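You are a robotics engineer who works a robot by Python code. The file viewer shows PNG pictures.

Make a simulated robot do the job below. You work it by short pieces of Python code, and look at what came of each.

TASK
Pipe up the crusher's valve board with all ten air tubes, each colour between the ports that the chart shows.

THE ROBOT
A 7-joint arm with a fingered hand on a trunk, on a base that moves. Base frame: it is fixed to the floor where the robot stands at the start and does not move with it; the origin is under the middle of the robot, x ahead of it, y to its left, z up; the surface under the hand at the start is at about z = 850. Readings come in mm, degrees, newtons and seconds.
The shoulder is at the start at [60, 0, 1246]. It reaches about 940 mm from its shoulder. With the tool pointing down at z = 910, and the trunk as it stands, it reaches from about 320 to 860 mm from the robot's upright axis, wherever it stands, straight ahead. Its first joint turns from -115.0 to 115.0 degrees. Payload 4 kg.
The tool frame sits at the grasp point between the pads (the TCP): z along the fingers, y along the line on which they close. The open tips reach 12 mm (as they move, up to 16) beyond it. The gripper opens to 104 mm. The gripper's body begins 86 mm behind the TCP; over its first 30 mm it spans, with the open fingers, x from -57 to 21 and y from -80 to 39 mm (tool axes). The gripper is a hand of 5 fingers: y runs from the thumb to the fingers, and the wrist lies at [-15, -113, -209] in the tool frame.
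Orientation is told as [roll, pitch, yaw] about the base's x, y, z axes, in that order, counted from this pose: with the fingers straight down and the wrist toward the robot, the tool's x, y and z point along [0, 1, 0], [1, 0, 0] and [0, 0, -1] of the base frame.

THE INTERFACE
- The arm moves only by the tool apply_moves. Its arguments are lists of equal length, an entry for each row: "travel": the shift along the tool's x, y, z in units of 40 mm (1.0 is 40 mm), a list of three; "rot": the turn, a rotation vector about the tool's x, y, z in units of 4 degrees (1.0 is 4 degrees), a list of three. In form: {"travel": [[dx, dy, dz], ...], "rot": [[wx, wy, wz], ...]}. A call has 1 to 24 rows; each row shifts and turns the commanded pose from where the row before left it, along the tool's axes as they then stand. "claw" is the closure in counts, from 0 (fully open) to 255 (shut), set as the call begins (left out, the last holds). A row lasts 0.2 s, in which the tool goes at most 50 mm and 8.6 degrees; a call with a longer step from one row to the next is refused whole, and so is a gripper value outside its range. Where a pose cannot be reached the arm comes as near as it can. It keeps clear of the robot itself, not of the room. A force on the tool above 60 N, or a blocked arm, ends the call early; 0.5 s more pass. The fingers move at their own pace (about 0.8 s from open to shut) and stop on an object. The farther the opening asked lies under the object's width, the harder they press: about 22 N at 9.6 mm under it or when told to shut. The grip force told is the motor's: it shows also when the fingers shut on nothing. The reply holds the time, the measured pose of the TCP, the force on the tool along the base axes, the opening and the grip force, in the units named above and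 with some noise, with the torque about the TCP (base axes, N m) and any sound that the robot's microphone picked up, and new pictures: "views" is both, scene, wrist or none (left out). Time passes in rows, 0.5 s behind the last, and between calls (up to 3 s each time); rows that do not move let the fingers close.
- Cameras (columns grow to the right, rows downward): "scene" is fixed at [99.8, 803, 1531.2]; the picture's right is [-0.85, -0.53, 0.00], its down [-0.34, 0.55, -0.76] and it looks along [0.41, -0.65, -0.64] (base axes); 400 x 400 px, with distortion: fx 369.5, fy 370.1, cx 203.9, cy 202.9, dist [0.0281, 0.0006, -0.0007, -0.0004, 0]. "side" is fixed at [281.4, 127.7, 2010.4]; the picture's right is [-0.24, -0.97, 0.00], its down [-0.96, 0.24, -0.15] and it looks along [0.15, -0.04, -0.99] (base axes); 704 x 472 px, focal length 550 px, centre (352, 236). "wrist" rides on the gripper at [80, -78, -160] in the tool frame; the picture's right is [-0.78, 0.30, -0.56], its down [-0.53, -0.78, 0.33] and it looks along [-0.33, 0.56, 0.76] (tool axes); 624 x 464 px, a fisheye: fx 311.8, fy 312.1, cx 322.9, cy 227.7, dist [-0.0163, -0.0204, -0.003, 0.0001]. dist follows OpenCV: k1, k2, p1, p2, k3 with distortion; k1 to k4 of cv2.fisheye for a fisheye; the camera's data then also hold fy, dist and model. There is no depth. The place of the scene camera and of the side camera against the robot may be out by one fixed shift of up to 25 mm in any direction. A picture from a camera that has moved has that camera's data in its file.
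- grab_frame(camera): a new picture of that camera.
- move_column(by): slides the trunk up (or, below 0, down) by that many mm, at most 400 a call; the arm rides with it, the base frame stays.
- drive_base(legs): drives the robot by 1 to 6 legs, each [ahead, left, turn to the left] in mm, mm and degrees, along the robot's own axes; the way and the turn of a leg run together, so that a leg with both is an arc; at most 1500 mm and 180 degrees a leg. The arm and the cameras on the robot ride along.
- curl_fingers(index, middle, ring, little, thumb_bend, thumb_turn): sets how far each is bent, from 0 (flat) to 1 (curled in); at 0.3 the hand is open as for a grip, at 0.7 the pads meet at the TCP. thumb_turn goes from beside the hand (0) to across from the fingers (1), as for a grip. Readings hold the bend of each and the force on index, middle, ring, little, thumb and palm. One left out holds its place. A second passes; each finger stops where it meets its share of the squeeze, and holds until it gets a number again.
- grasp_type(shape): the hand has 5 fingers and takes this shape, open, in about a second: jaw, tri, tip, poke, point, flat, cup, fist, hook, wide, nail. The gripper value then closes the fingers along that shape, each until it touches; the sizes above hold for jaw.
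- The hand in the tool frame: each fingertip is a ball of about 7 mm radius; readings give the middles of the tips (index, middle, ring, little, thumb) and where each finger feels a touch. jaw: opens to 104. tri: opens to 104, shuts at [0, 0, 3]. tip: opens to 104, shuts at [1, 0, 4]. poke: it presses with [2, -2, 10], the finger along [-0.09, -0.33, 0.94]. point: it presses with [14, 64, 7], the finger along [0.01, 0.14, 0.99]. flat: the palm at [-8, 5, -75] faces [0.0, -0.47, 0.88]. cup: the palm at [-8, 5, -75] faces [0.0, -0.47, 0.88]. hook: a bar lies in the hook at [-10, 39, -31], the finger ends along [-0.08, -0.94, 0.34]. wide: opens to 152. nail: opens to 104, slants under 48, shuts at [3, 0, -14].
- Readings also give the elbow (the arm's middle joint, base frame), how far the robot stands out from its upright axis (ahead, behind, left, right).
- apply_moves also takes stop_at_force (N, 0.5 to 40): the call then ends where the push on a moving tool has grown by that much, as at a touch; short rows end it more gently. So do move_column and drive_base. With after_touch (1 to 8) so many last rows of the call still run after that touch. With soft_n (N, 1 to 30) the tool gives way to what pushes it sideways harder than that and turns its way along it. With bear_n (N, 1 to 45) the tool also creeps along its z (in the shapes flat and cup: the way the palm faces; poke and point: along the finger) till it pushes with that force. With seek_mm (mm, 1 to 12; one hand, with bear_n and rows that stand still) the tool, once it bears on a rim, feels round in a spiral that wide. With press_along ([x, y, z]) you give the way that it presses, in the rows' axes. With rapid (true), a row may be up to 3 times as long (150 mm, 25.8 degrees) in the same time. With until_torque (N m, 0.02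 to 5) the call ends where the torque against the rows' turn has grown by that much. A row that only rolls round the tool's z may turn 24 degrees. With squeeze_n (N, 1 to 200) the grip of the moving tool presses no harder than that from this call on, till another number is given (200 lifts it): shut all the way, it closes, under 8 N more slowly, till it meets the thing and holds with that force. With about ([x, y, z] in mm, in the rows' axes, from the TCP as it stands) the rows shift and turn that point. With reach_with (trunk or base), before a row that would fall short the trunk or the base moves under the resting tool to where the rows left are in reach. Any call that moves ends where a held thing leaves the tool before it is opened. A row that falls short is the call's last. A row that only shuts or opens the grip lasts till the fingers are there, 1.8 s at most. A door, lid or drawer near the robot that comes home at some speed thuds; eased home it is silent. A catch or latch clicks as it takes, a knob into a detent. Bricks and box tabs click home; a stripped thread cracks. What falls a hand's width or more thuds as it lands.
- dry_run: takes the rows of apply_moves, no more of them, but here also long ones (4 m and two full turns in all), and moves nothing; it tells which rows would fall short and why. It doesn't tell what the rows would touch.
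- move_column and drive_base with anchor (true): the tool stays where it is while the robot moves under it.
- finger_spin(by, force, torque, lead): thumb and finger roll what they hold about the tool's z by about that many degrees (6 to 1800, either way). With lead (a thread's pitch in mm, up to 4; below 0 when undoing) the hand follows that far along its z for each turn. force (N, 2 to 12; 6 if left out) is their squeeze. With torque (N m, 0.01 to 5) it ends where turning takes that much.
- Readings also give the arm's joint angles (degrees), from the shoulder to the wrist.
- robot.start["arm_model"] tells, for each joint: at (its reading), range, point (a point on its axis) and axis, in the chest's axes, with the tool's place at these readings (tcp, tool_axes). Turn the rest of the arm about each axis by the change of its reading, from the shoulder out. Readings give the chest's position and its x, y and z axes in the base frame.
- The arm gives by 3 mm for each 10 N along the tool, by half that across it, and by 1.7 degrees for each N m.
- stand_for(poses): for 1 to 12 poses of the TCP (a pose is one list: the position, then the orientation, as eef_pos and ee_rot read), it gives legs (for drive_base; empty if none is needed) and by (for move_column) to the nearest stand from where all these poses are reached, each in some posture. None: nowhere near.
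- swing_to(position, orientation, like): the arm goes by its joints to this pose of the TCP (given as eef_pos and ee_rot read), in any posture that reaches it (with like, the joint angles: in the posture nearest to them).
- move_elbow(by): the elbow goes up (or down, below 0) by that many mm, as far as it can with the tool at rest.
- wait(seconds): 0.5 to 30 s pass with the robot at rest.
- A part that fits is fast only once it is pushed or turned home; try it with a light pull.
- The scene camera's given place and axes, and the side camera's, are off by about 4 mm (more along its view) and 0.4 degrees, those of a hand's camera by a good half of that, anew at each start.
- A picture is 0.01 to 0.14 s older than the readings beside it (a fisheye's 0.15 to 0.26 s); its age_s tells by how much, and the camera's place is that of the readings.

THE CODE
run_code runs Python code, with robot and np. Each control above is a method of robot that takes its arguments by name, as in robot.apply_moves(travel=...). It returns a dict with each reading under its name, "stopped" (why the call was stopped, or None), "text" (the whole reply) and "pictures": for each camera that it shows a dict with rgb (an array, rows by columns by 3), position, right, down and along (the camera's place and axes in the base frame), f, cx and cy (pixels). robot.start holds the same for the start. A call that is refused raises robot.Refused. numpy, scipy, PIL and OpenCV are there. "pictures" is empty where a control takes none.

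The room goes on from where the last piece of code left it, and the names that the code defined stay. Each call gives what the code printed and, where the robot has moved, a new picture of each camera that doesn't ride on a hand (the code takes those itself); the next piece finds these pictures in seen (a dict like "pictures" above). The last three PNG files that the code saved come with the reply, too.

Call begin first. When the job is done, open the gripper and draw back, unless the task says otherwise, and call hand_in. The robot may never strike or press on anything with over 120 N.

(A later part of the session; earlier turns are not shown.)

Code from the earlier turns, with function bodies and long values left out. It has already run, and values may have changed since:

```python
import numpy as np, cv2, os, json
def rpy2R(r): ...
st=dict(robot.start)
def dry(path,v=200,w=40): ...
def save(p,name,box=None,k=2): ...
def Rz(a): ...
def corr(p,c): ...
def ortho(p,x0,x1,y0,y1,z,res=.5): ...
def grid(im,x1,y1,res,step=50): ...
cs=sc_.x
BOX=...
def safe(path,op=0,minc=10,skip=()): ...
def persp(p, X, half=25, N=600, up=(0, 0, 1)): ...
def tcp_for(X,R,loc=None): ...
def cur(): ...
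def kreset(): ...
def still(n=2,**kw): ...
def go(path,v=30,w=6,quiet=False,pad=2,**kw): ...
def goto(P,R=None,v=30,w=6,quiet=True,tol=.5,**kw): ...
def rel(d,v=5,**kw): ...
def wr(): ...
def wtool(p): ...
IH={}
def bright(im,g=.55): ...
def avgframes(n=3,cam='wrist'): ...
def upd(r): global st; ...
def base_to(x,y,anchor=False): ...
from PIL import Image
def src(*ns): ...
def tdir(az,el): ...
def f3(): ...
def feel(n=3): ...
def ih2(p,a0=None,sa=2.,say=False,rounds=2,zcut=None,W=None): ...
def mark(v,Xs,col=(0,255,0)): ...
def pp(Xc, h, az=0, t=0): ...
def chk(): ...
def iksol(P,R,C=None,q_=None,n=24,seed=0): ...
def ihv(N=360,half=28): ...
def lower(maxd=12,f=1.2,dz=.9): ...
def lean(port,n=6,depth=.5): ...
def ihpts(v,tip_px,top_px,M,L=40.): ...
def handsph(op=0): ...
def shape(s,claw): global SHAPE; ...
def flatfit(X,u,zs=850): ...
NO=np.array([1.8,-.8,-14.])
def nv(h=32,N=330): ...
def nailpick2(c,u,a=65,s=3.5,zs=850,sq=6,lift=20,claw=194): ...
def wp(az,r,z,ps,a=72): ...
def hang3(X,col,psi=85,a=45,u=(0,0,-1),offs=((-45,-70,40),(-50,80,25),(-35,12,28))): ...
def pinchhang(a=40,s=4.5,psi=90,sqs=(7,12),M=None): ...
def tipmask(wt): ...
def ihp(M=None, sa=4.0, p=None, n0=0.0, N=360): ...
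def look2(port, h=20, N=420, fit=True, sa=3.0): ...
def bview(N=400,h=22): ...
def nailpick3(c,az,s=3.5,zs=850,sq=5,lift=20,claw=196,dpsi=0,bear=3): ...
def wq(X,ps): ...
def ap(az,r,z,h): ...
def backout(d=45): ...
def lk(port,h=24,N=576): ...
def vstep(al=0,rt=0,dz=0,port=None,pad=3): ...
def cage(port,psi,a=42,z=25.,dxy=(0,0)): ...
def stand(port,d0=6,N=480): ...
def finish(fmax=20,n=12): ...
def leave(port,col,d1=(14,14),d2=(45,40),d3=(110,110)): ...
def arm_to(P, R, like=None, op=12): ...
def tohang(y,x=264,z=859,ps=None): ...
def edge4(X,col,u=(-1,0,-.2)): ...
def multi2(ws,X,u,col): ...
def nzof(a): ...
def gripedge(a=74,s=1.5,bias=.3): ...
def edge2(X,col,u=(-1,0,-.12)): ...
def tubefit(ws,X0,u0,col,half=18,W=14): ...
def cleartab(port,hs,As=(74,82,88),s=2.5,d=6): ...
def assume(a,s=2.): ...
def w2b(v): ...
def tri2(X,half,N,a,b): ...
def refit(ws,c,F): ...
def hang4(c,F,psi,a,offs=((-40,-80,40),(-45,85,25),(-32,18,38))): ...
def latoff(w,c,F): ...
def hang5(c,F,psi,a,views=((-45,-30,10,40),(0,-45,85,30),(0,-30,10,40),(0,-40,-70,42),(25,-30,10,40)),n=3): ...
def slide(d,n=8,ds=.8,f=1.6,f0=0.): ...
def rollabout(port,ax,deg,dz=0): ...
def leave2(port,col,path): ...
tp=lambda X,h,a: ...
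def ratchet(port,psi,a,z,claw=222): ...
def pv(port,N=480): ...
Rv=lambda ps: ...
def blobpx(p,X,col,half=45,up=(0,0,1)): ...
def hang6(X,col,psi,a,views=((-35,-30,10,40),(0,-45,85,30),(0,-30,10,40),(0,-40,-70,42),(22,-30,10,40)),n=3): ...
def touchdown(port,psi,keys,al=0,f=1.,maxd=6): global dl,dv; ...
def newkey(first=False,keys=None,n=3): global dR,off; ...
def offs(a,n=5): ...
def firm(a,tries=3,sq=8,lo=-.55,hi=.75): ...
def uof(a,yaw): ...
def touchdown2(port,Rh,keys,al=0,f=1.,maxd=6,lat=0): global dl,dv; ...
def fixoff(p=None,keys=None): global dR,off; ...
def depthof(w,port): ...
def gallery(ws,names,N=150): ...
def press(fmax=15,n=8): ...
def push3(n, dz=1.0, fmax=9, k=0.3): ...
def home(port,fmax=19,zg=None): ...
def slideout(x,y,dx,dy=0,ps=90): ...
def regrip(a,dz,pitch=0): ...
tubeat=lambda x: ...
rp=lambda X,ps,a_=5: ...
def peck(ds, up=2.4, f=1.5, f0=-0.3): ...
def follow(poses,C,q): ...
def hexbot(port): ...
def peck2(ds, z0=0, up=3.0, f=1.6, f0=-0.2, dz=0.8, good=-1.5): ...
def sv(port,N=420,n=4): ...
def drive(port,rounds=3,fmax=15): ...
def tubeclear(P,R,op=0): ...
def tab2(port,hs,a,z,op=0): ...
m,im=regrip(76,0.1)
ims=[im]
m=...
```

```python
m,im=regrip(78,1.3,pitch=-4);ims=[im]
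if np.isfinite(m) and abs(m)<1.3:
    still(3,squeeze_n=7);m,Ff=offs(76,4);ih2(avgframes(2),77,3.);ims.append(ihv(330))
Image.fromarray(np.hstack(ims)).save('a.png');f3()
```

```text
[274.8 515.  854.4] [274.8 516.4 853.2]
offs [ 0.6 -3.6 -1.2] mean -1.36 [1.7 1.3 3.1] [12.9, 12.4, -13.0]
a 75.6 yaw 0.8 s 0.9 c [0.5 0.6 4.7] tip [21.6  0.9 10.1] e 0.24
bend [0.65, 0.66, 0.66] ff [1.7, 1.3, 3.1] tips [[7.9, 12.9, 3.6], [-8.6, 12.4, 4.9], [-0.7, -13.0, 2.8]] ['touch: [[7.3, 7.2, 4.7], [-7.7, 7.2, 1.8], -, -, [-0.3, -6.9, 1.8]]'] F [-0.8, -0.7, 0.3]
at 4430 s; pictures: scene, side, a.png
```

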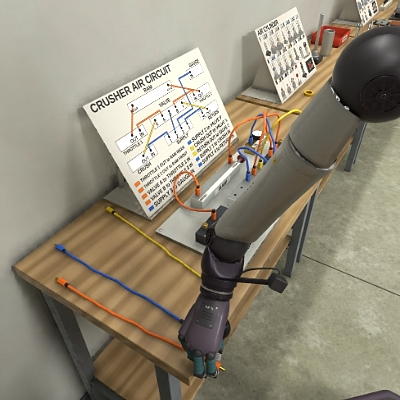

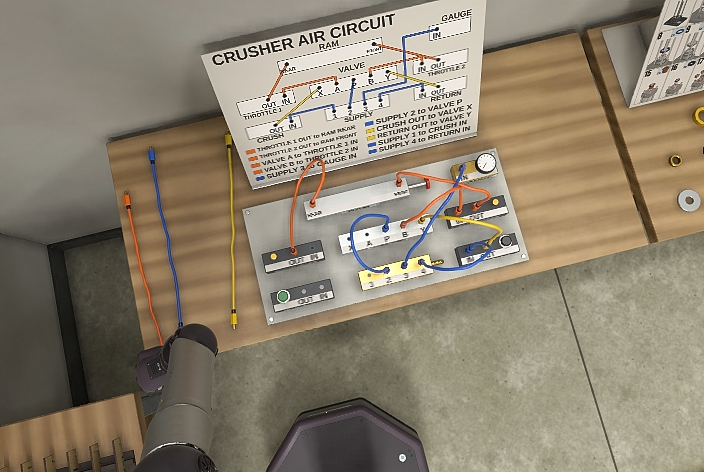

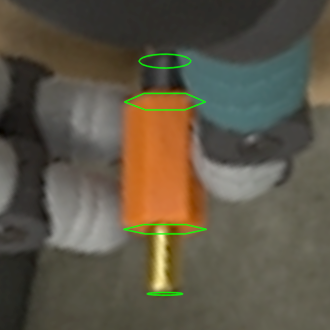

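```python
still(3,squeeze_n=7);m,Ff=offs(76,4);m,Ff=offs(76,4);ih2(avgframes(2),76,3.);Image.fromarray(ihv(330)).save('a.png')
```

```text
offs [ 0.  -2.6 -0.9] mean -1.09 [3.6 2.6 6.1] [12.2, 12.3, -12.2]
offs [ 0.  -2.4 -1. ] mean -1.12 [3.6 2.6 6.2] [12.2, 12.3, -12.2]
a 74.9 yaw -0.2 s 0.8 c [0.5 0.7 4.2] tip [21.5  0.6  9.9] e 0.25
at 4433 s; pictures: scene, side, a.png
```

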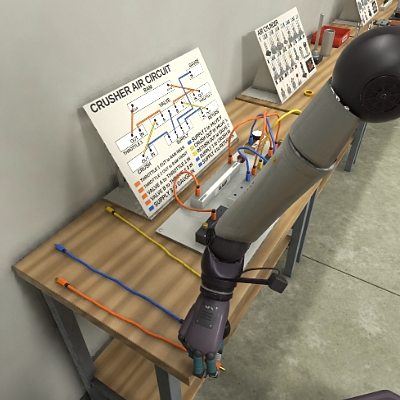

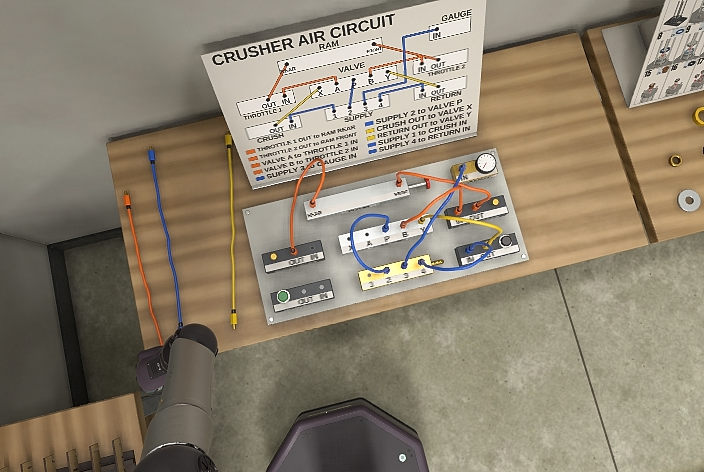

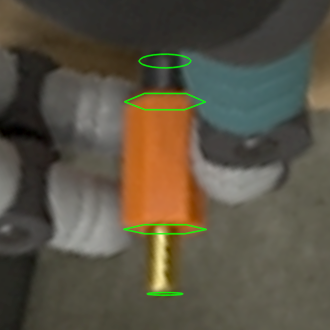

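```python
path=[pp([272,512,880],186,5,80),pp([262,470,930],186,10,62),pp([225,385,975],186,20,52),pp([215,275,990],186,35,45),pp([320,200,1010],184,45,28),pp([435,182,990],184,10,25)]
if safe(path,op=0,minc=5):
    go(path,v=26,w=6,quiet=True);p=avgframes(2);ih2(p,76,5.);offs(76,2);chk();Image.fromarray(ihv(400)).save('a.png');save(bright(p['rgb'],.8),'b.png',k=1.4)
```

```text
!! 4437.7 [0.1, -0.4, -0.7] stopped in row 22: the held thing left the tool; the commanded pose is now the measured one
>> ['heard: thud']
t 4437.7 pos [304.9, 209.0, 1011.4] rot [-49.5, 16.5, 101.9] F [0.1, -0.4, -0.7] T [0.0, 0.02, -0.04] w 0.1 ff [0.1, 0.1, 0.0, 0.0, 0.1, 0.0] stop stopped in row 22: the held thing left the tool; the commanded pose is now the measured one ["joints allow a turn about the tool's z of: [230.0, -190.0]", 'heard: thud', 'stopped in row 22: the held thing left the tool; the commanded pose is now the measured one']
>> ['heard: thud, thud, thud']
offs [nan nan nan] mean nan [0.1 0.1 0.1] [4.9, 4.3, -2.8]
ff [0.0, 0.1, 0.1] tips [[8.4, 4.9, 2.9], [-8.9, 4.3, 2.9], [0.3, -2.8, 2.3]] F [-0.2 -0.1  0.1] q [24.0, 41.0, -2.0, 117.0, -93.0, -46.0, -48.0]
a 81.3 yaw -13.5 s -5.0 c [-6.3 -4.8  2.8] tip [14.7 -9.9  6. ] e 0.26
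at 4441 s; pictures: scene, side, a.png, b.png
```

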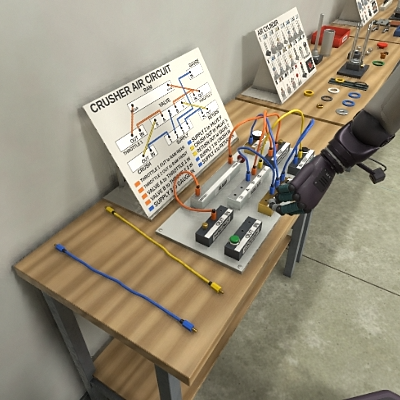

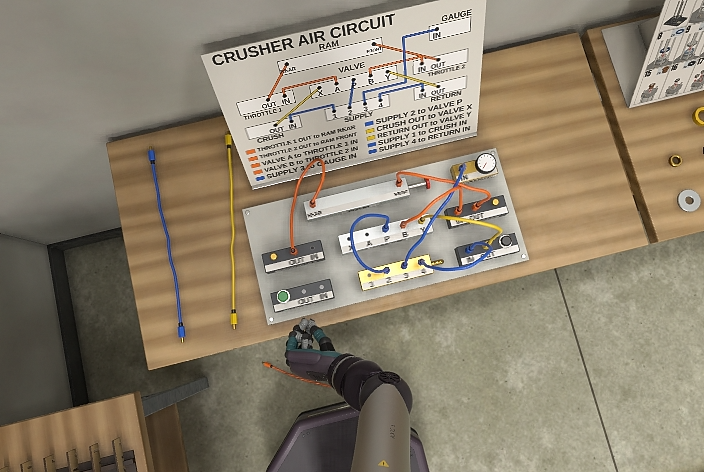

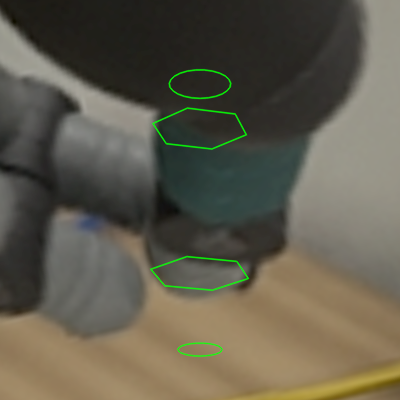

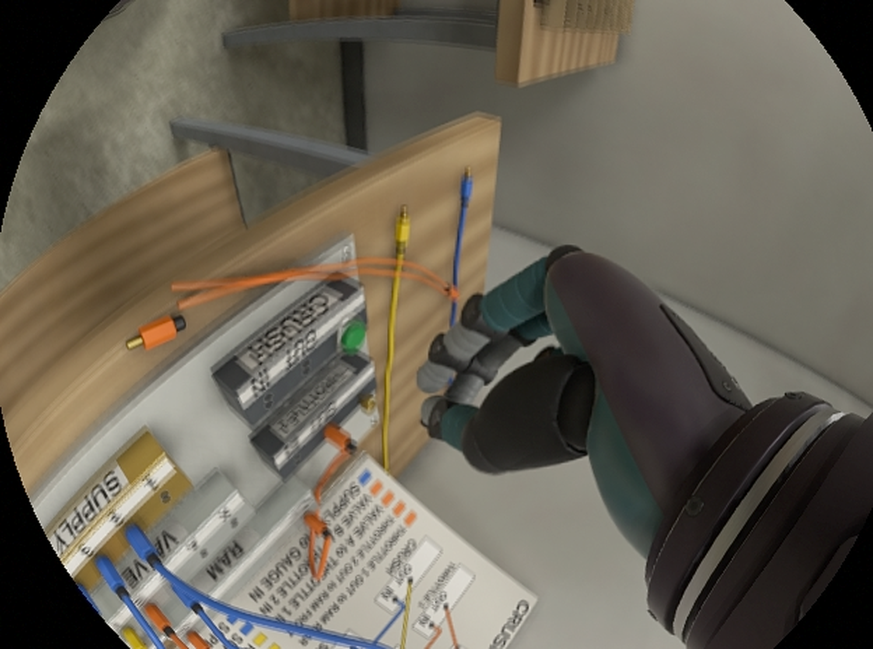

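```python
IH['held']=False;still(4,claw=205,squeeze_n=12)
path=[tp([330,420,1060],180,25)]
if safe(path,op=10): go(path,v=35,w=8,quiet=True);still(2)
s2=corr(avgframes(3,'side'),cs);wa=wr()
Image.fromarray(bright(grid(ortho(s2,-250,350,-100,600,6,1.),350,600,1.),.8)).save('a.png');save(bright(wa['rgb'],.8),'b.png',k=1.4);print(st['robot x, y, heading'],st['stands out'])
```

```text
[-212.3, 266.9, -0.3] [579.0, 276.0, 276.0, 276.0]
at 4445 s; pictures: scene, side, a.png, b.png
```

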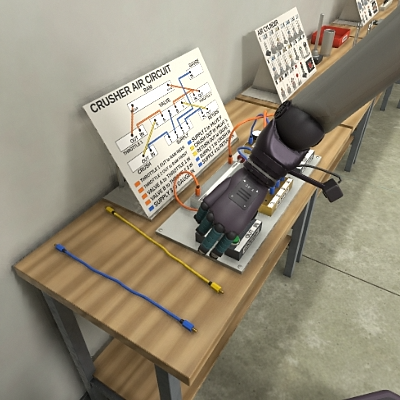

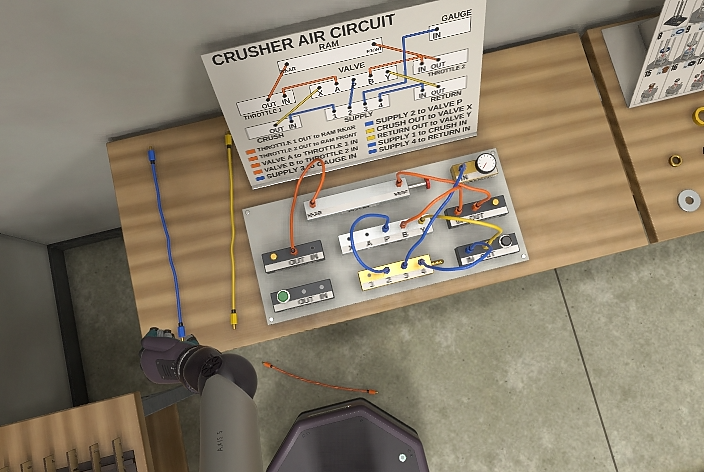

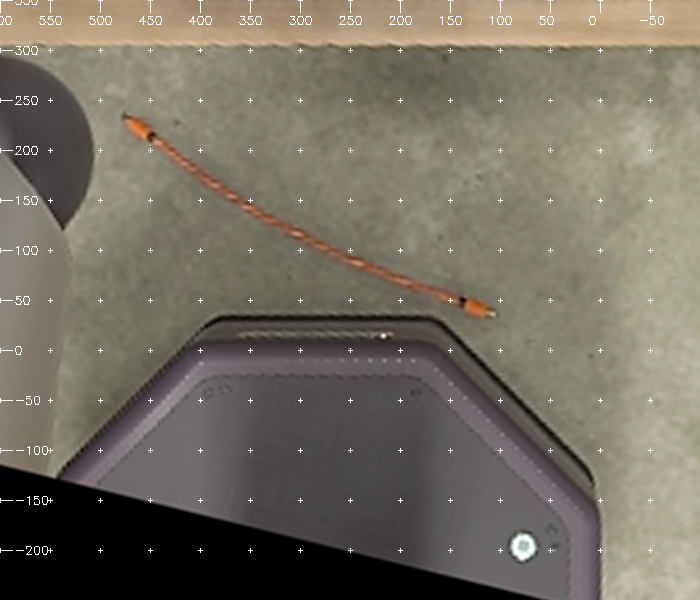

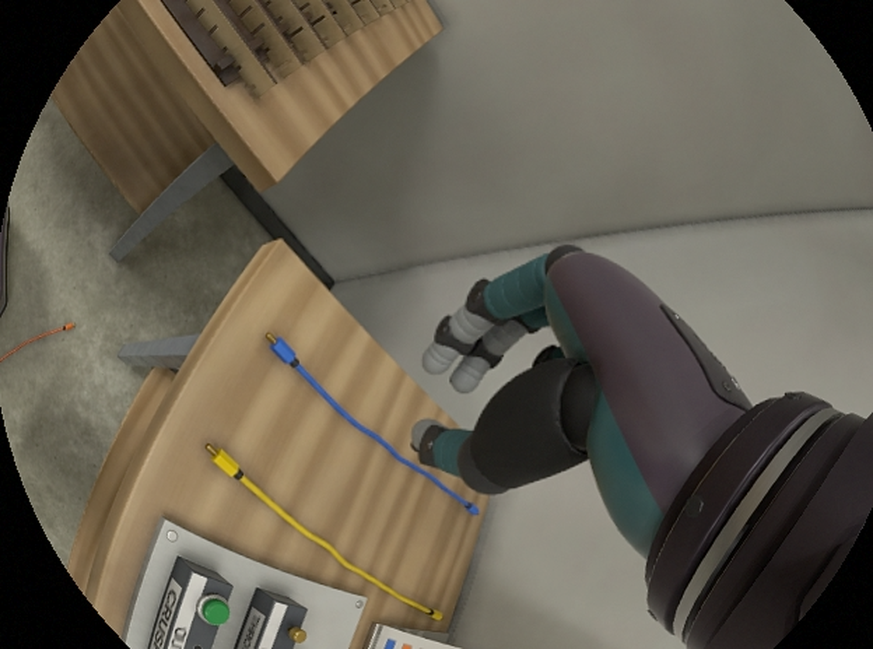

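```python
path=[(np.array([300,250,1120.]),Rv(140)),(np.array([260,60,1180.]),rpy2R([0,25,190]))]
if safe(path,op=10,minc=30): go(path,v=35,w=8,quiet=True);still(2)
wa=wr();save(bright(wa['rgb'],.8),'a.png',k=1.4);print(st['joint angles'],wa['position'],wa['along'])
Image.fromarray(bright(grid(ortho(wa,-1400,300,-600,900,2,2.5),300,900,2.5),.8)).save('b.png')
```

```text
[-13.1, 34.9, -54.3, 89.4, -160.9, -78.1, -53.2] [ 277.3  -21.8 1360.3] [-0.2  0.3 -0.9]
at 4449 s; pictures: scene, side, a.png, b.png
```

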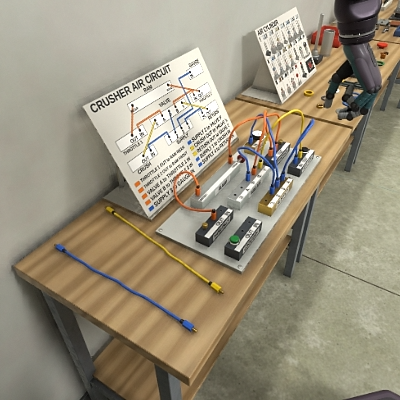

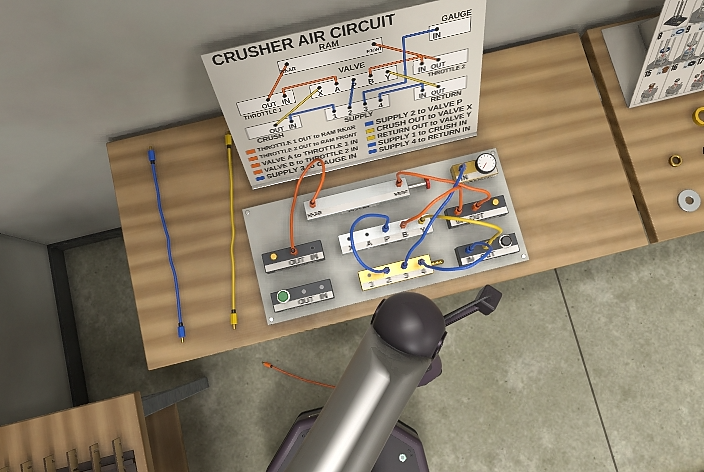

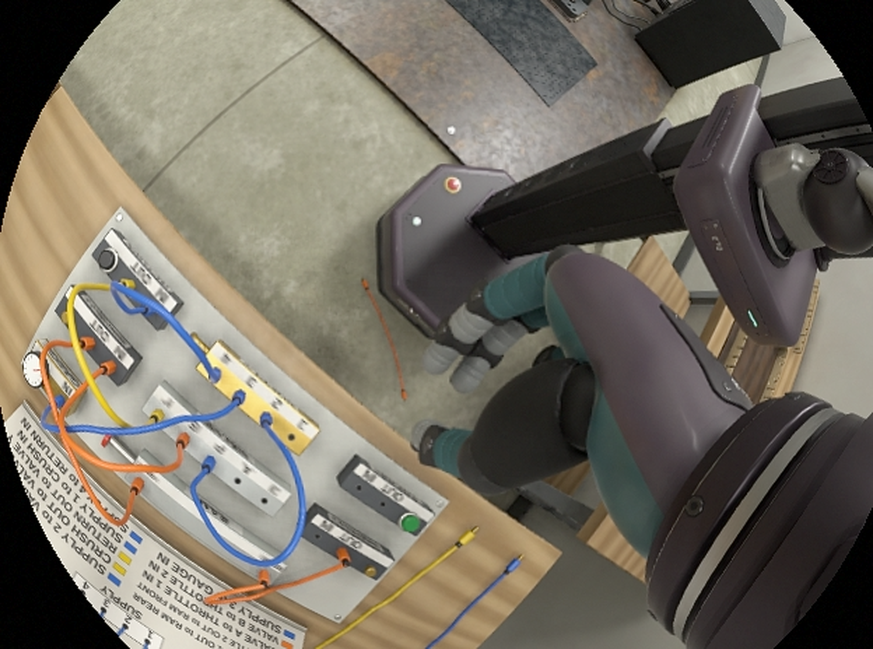

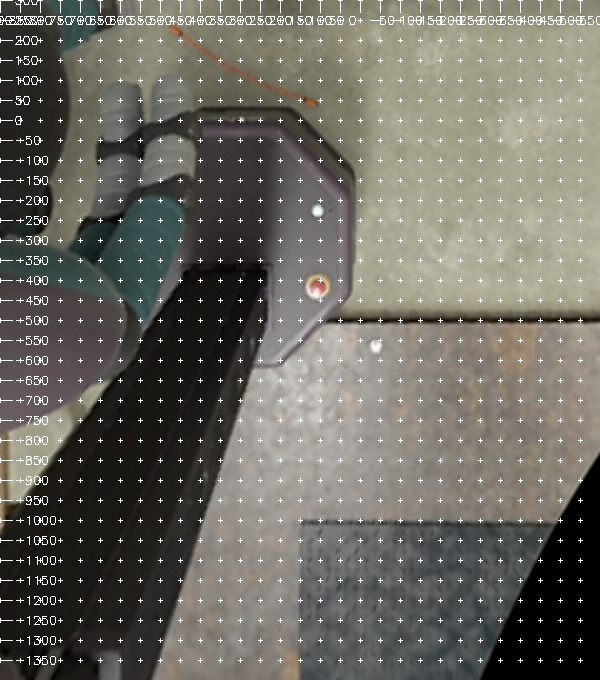

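```python
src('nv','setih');print(NO,st['trunk travel left (down, up)'],st['chest position'])
Pf=np.array([42,122,4.]);Rf=rpy2R([0,0,164]);Pt=tcp_for(Pf,Rf,NO)
for C in ([-235,-300,450],[-235,-380,450],[-235,-380,550],[-235,-460,450]):
    print(C)
    for s in iksol(Pt,Rf,C=C,n=14)[:3]: print('   m %.0f'%s[0],np.round(s[1]).tolist(),s[2].round())
```

```text
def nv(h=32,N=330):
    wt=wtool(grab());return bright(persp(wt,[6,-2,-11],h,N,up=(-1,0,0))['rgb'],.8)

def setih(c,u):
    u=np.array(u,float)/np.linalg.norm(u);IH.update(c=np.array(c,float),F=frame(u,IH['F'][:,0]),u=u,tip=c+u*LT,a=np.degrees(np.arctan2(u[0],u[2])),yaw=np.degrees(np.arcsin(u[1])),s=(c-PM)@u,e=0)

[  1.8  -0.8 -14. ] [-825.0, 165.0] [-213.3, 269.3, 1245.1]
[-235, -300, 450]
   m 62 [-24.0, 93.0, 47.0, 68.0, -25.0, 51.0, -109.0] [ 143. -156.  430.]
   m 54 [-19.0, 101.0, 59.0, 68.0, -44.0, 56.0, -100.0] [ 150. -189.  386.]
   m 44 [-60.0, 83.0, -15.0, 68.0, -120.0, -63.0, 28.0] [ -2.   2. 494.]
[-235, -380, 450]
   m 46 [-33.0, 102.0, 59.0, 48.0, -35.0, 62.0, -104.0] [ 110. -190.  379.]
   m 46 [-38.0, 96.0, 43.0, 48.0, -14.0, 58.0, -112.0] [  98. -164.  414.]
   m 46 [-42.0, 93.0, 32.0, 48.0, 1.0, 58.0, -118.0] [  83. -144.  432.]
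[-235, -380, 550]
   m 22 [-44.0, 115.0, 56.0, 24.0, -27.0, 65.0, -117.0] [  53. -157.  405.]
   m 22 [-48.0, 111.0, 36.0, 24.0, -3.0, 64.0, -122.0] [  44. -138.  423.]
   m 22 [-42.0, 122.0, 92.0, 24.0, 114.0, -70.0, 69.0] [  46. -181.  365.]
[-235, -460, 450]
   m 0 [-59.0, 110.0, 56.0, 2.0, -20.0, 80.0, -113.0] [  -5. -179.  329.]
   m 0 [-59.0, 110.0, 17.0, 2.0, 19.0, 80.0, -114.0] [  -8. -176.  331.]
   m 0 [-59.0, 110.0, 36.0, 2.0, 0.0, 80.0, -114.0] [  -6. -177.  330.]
at 4449 s; pictures: none, as the robot has not moved
```

```python
path=[(np.array([220,330,1100.]),Rv(140))]
if safe(path,op=10,minc=30): go(path,v=35,w=8,quiet=True)
base_to(-238,267);base_to(-238,-290)
shape('nail',196)
path=[(np.array([130,0,950.]),Rv(155)),(np.array([42,122,880.]),Rv(164))]
if safe(path,op=10,minc=30): go(path,v=35,w=8,quiet=True);still(2)
print(st['joint angles'],st['elbow'],st['trunk travel left (down, up)'])
```

```text
base [-239.4, 268.6, 0.1] [194.3, 330.9, 1100.1]
base [-241.2, -299.4, 0.2] [196.1, -234.9, 1099.5]
[-69.7, 72.6, -31.1, 78.4, -110.4, -74.5, 24.8] [-63.5, 15.9, 1348.4] [-824.0, 166.0]
at 4464 s; pictures: scene, side
```

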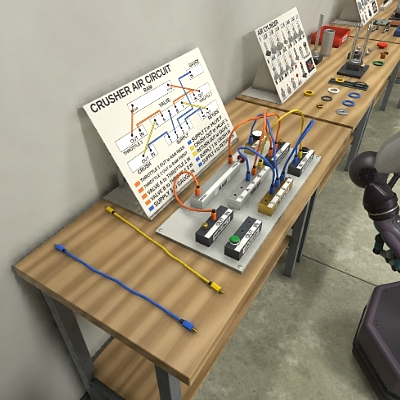

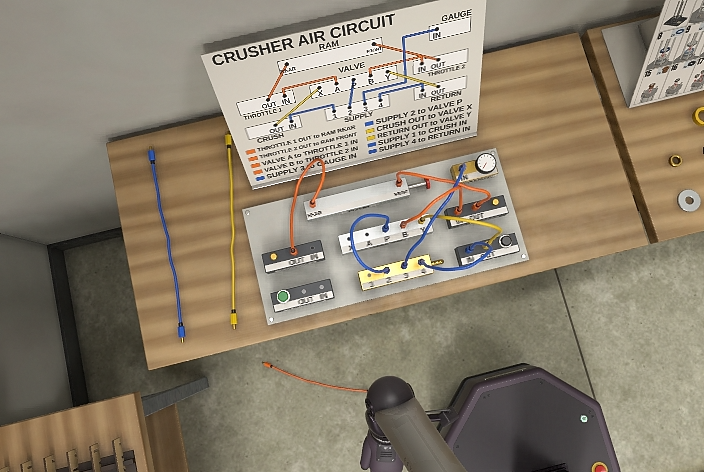

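```python
for by in (-400,-385):
    r=upd(robot.move_column(by=by));kreset();print(r['stopped'],st['eef_pos'])
still(2);goto(tcp_for([38,135,70],Rv(164),NO),Rv(164),v=15);still(2)
w=wr();Image.fromarray(bright(grid(ortho(w,-20,120,50,210,6,.3),120,210,.3),.8)).save('a.png');print(st['joint angles'])
c,F,im=flatfit([42,122],tdir(254,0),zs=0);Image.fromarray(im).save('b.png')
```

```text
None [42.0, 120.5, 479.0]
None [42.4, 119.9, 94.7]
[-70.3, 78.8, -30.4, 72.3, -108.0, -72.8, 26.6]
flat [ 40.4 124.3   6.1] az -112.3 e 0.13
at 4478 s; pictures: scene, side, a.png, b.png
```

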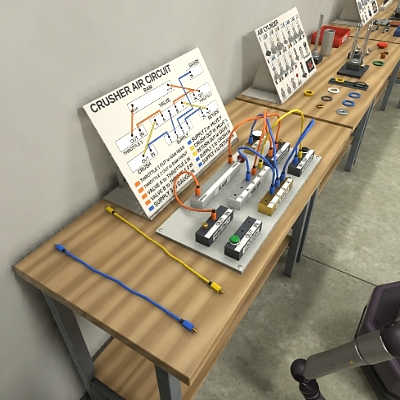

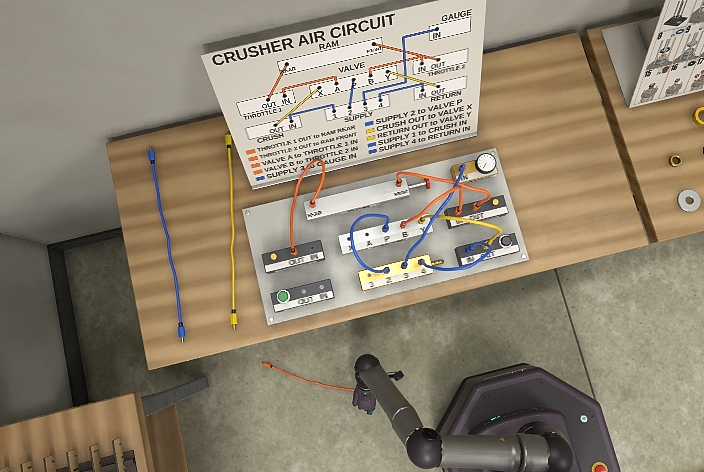

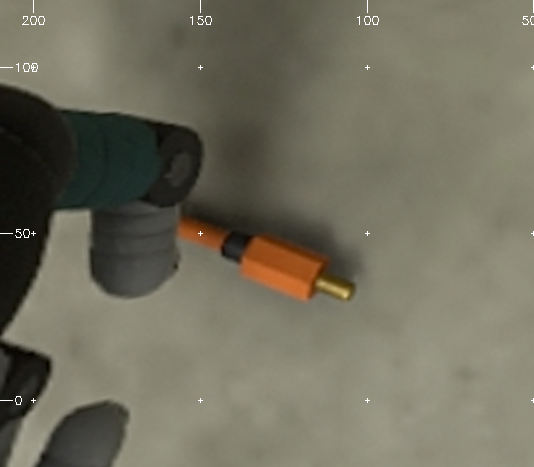

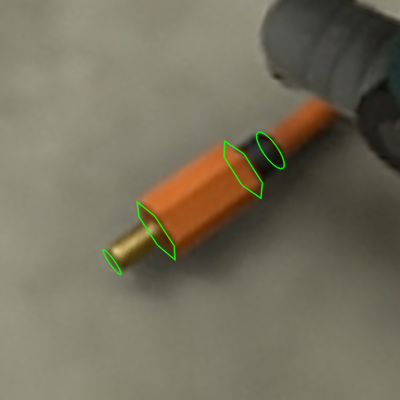

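```python
ims=nailpick3(c,247.7,s=2.,zs=0,sq=5,lift=25)
if ims: Image.fromarray(np.hstack(ims)).save('a.png')
```

```text
[(24.3, 'thumb', 'chart'), (24.3, 'wrist', 'chart'), (50.4, 'palm', 'chart'), (57.0, 'curl', 'chart'), (67.9, 'mid', 'chart')]
tips z 7.3 [1.7, 0.0, 0.0, 0.0, 0.0, 0.0]
bend [0.74, 1.0, 0.5] ff [6.2, 0.0, 3.9] tips [[3.4, 11.1, -14.5], [-8.1, -3.2, -56.7], [3.1, -14.8, -14.9]] ['touch: [[3.9, 9.5, -11.0], -, -, -, [3.0, -8.3, -13.6]]'] F [-1.8, -1.6, 3.6]
z 7.0
feel [[-0.3, -6.1, 2.2], [0.0, 6.6, 2.1]] [3.1 0.  2.8]
at 4490 s; pictures: scene, side, a.png
```

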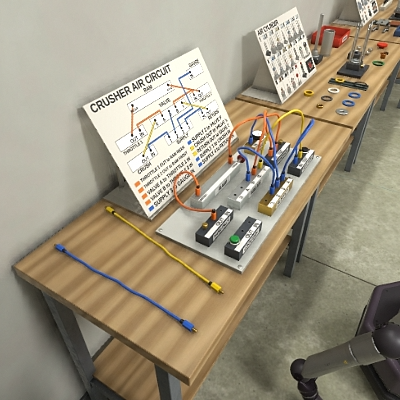

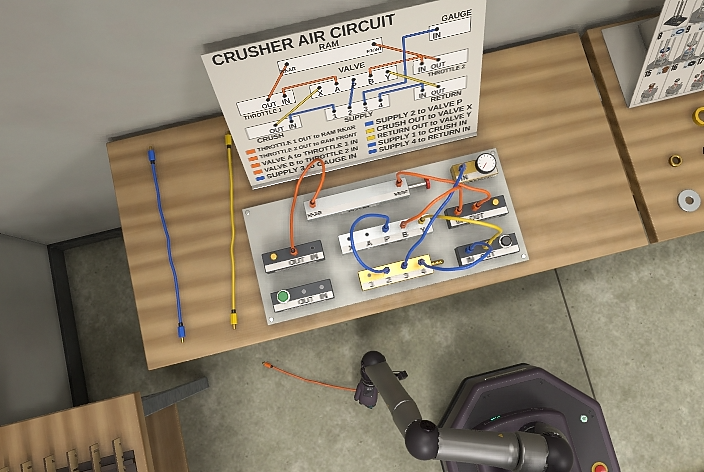

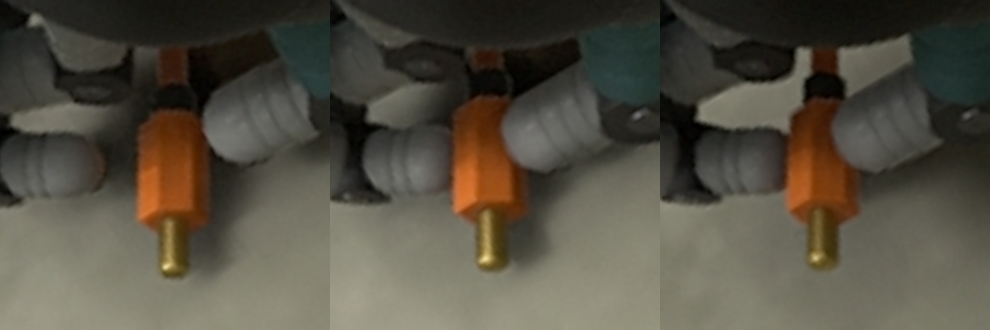

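```python
ims=[]
for i in range(3):
    rel([8,14,45],v=15,quiet=True);O,Ff=feel(4);print(st['clock'],O[[0,2]].round(1).tolist(),Ff,[st['fingertips'][j][1] for j in (0,4)]);ims.append(nv())
Image.fromarray(np.hstack(ims)).save('a.png')
```

```text
4491.7 [[-0.2, -4.6, 1.5], [0.6, 5.0, 2.0]] [4.  0.  3.8] [9.7, -13.1]
4494.1 [[-0.7, -4.6, 3.5], [0.8, 4.8, 3.0]] [3.9 0.  3.8] [9.7, -12.9]
4496.3 [[-1.1, -4.7, 3.0], [0.8, 4.9, 4.6]] [3.9 0.1 3.9] [9.7, -12.9]
at 4496 s; pictures: scene, side, a.png
```

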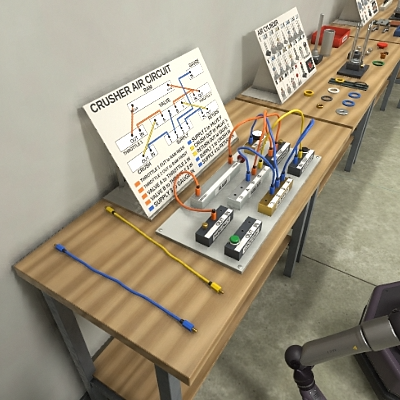

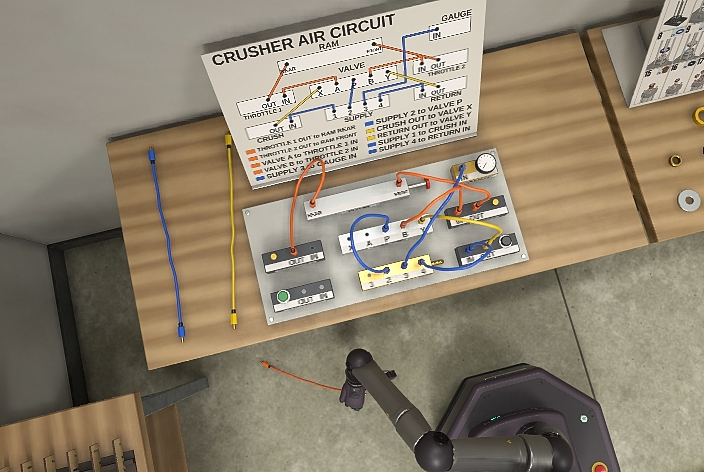

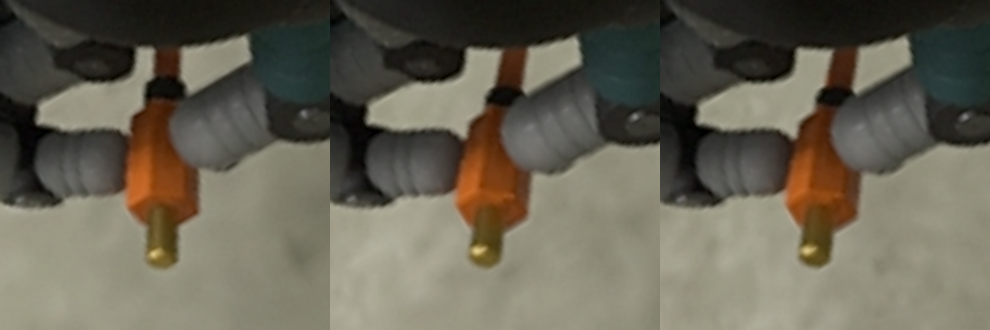

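```python
rel([-20,-35,-110],v=25,quiet=True);ims=[]
for i in range(4):
    O,Ff=feel(4);print(st['clock'],O[[0,2]].round(1).tolist(),Ff,[st['fingertips'][j] for j in (0,4)]);ims.append(nv())
    if Ff[0]<1: break
Image.fromarray(np.hstack(ims)).save('a.png')
```

```text
4498.9 [[-1.8, -4.7, 4.1], [0.9, 4.8, 4.2]] [3.7 0.  3.4] [[4.0, 9.7, -14.1], [2.0, -12.9, -15.1]]
4499.8 [[-1.9, -4.6, 3.9], [0.8, 5.1, 4.1]] [3.7 0.  3.4] [[4.0, 9.7, -14.1], [2.0, -12.9, -15.1]]
4500.7 [[-2.0, -4.7, 3.7], [0.9, 5.2, 4.1]] [3.7 0.  3.4] [[4.0, 9.7, -14.1], [2.0, -12.9, -15.1]]
4501.6 [[-2.2, -4.8, 3.9], [0.7, 5.0, 4.2]] [3.7 0.  3.4] [[4.0, 9.7, -14.1], [2.0, -12.9, -15.1]]
at 4502 s; pictures: scene, side, a.png
```

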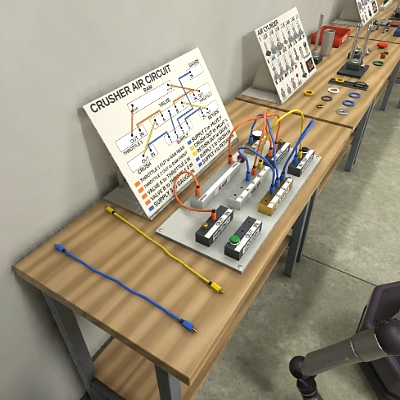

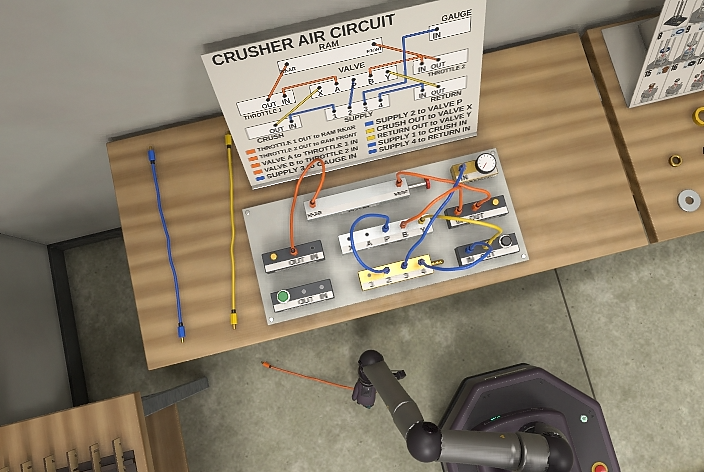

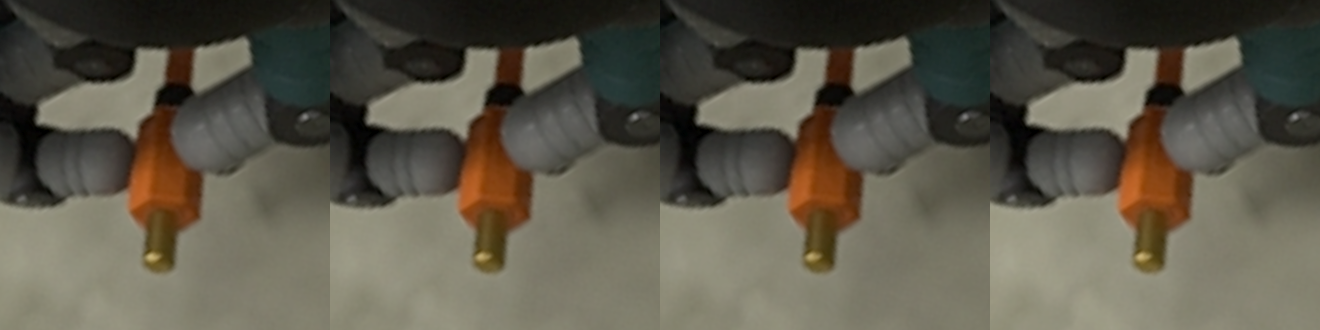

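```python
r=upd(robot.move_column(by=390));kreset();O,Ff=feel(1);print(st['clock'],r['stopped'],O[[0,2]].round(1).tolist(),Ff);ims=[nv()]
if Ff[0]>1 and not r['stopped']:
    r=upd(robot.move_column(by=395));kreset();O,Ff=feel(1);print(st['clock'],r['stopped'],O[[0,2]].round(1).tolist(),Ff);ims.append(nv())
Image.fromarray(np.hstack(ims)).save('a.png');print(st['eef_pos'])
```

```text
!! 4507.0 [0.5, 0.1, 0.6] the held thing left the tool; the commanded pose is now the measured one
>> ['heard: thud']
4507.0 the held thing left the tool; the commanded pose is now the measured one [[nan, nan, nan], [nan, nan, nan]] [0.  0.  0.1]
[48.4, 137.6, 389.2]
at 4507 s; pictures: scene, side, a.png
```

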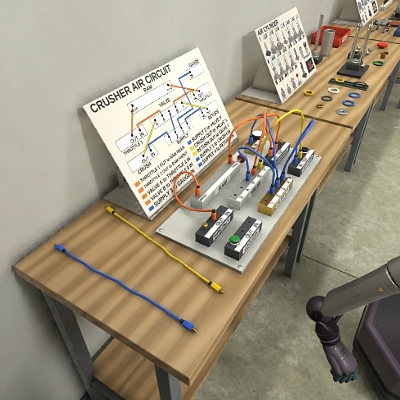

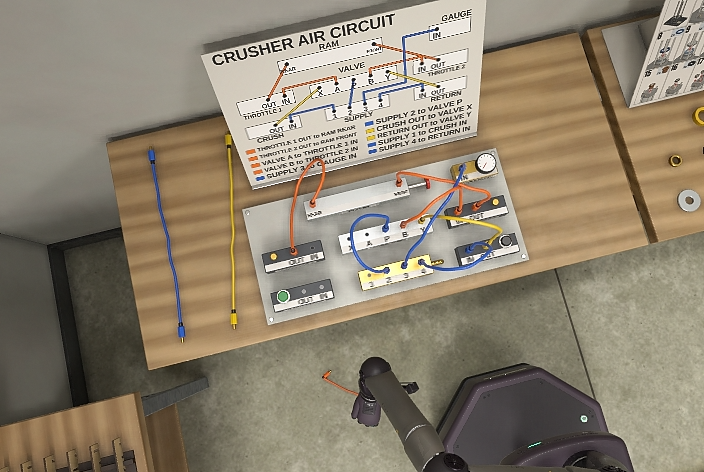

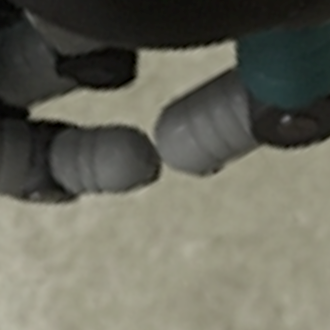

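```python
IH['held']=False;im0=bright(persp(wtool(avgframes(4)),[3,-1,-12],18,600,up=(0,0,-1))['rgb'],.6);still(4,claw=196,squeeze_n=10);im1=bright(persp(wtool(avgframes(4)),[3,-1,-12],30,600,up=(0,0,-1))['rgb'],.6)
Image.fromarray(np.hstack([im0,im1])).save('b.png')
rel([30,60,-120],v=25,quiet=True);still(2);w=wr();save(bright(w['rgb'],.8),'c.png',k=1.4)
Image.fromarray(bright(grid(ortho(w,-250,320,-150,450,5,1.),320,450,1.),.8)).save('a.png')
```

```text
at 4511 s; pictures: scene, side, b.png, c.png, a.png
```

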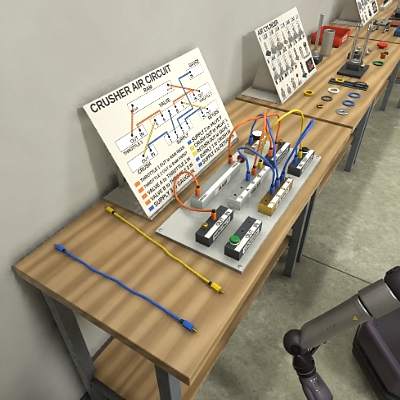

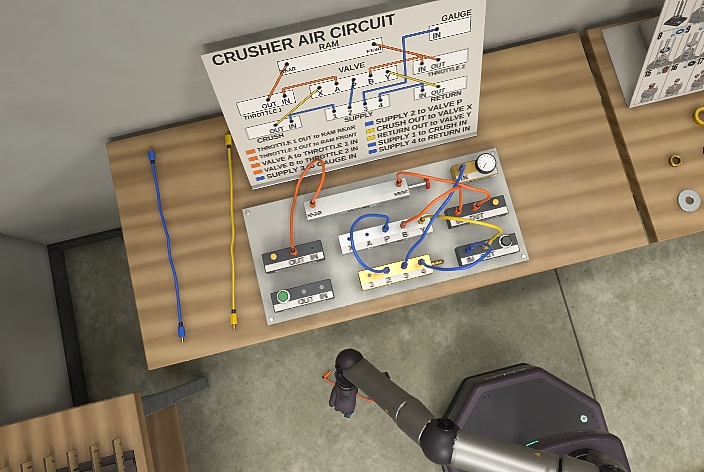

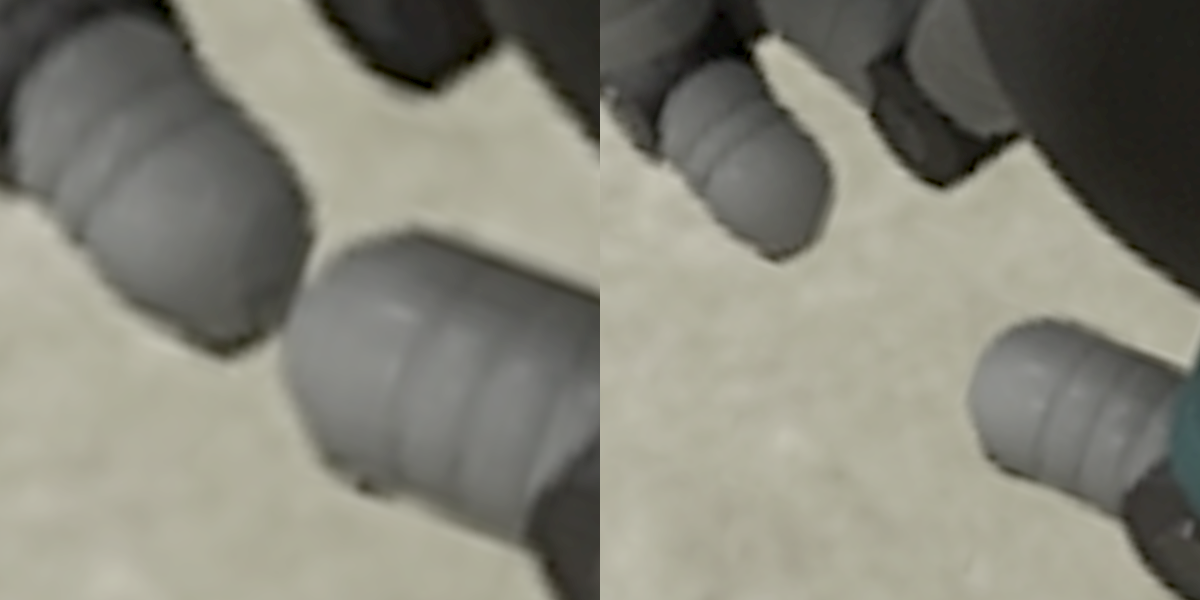

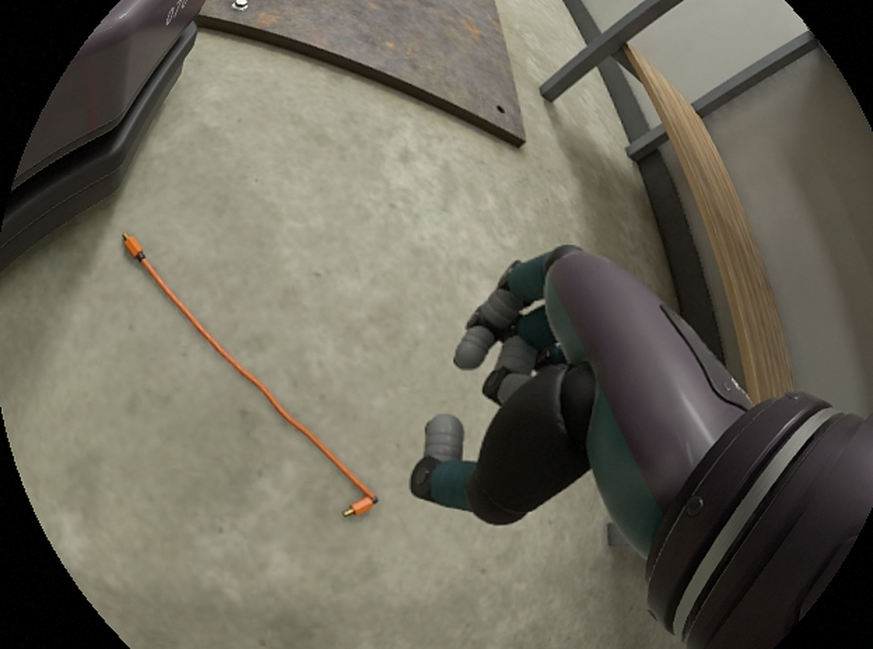

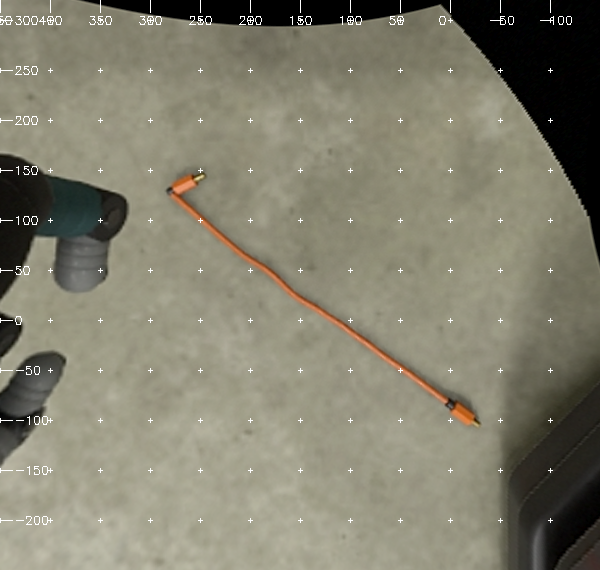

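```python
Image.fromarray(bright(grid(ortho(w,-800,-300,-150,600,0,1.),-300,600,1.),.8)).save('a.png')
v=persp(w,[-500,250,10],120,500);save(bright(mark(v,[[-500,250,0],[-500,250,20],[-500,200,0],[-500,300,0]]),.8),'b.png',k=1.2);print(w['position'])
```

```text
[119.1  89.7 432.1]
at 4511 s; pictures: a.png, b.png
```

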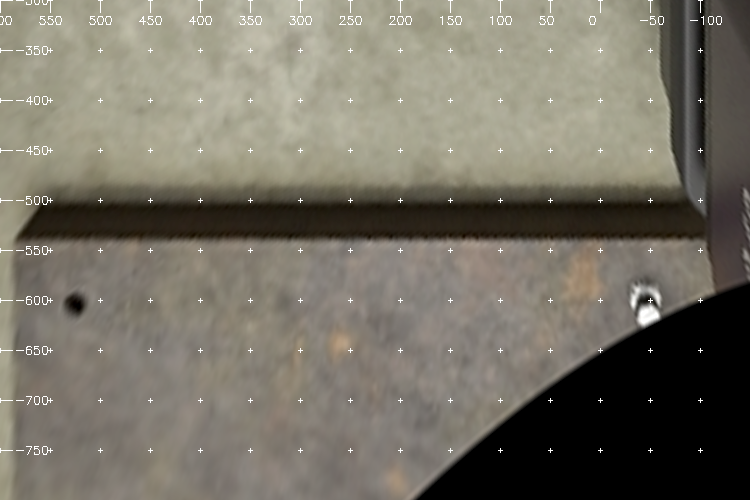

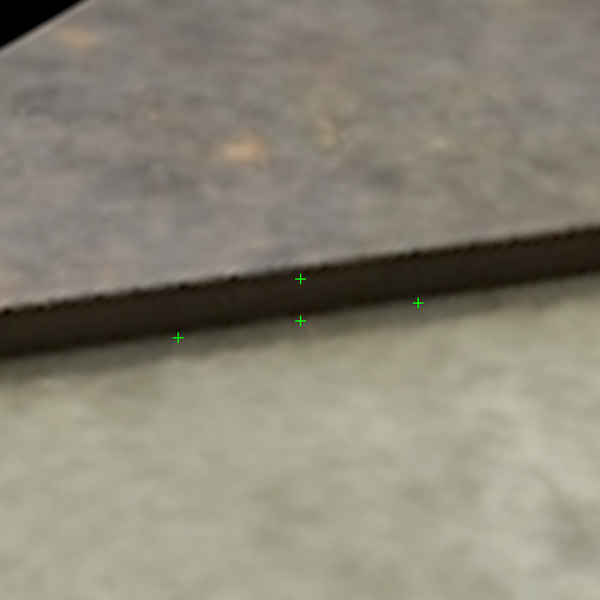

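```python
BOX['fplate']=(-2000,-503,-2000,555,0,24)
goto(np.array([-20,90,250.]),Rv(150),v=25)
bx,by,h=st['robot x, y, heading'];d=Rz(-h)@[-190-bx,-375-by,0]
r=upd(robot.drive_base(legs=[[float(d[0]),float(d[1]),0.],[0,0,80.]],anchor=True));kreset();still(2);print(r['stopped'],st['robot x, y, heading'],st['eef_pos'],st['joint angles'],st['chest position'])
for ps in (-37,143):
    print(ps,dry([(np.array([-95,0,150.]),Rv((150+ps)/2)),(tcp_for([-95,-15,60],Rv(ps),NO),Rv(ps)),(tcp_for([-95,-15,7],Rv(ps),NO),Rv(ps))])[:300])
```

```text
None [-186.6, -375.1, 79.5] [-14.9, 87.9, 249.5] [0.1, 100.0, -36.2, 72.7, -74.7, -68.9, 21.8] [-187.1, -372.7, 804.0]
-37 would fall short: row 5, 6, 7 (row 5: the arm would meet the robot's body; short by 18.0 mm and 16.0 degrees; the last pose is in reach with the trunk moved by -150.0 mm; with reach_with the robot looks for a place from which the rows are in reach)
fingertips at the last pose, as now bent (base fram
143 would fall short: row 2, 3 (row 2: the arm would meet the robot's body; short by 58.0 mm and 2.0 degrees; the last pose is in reach with the trunk moved by -150.0 mm; with reach_with the robot looks for a place from which the rows are in reach)
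fingertips at the last pose, as now bent (base frame):
at 4528 s; pictures: scene, side
```

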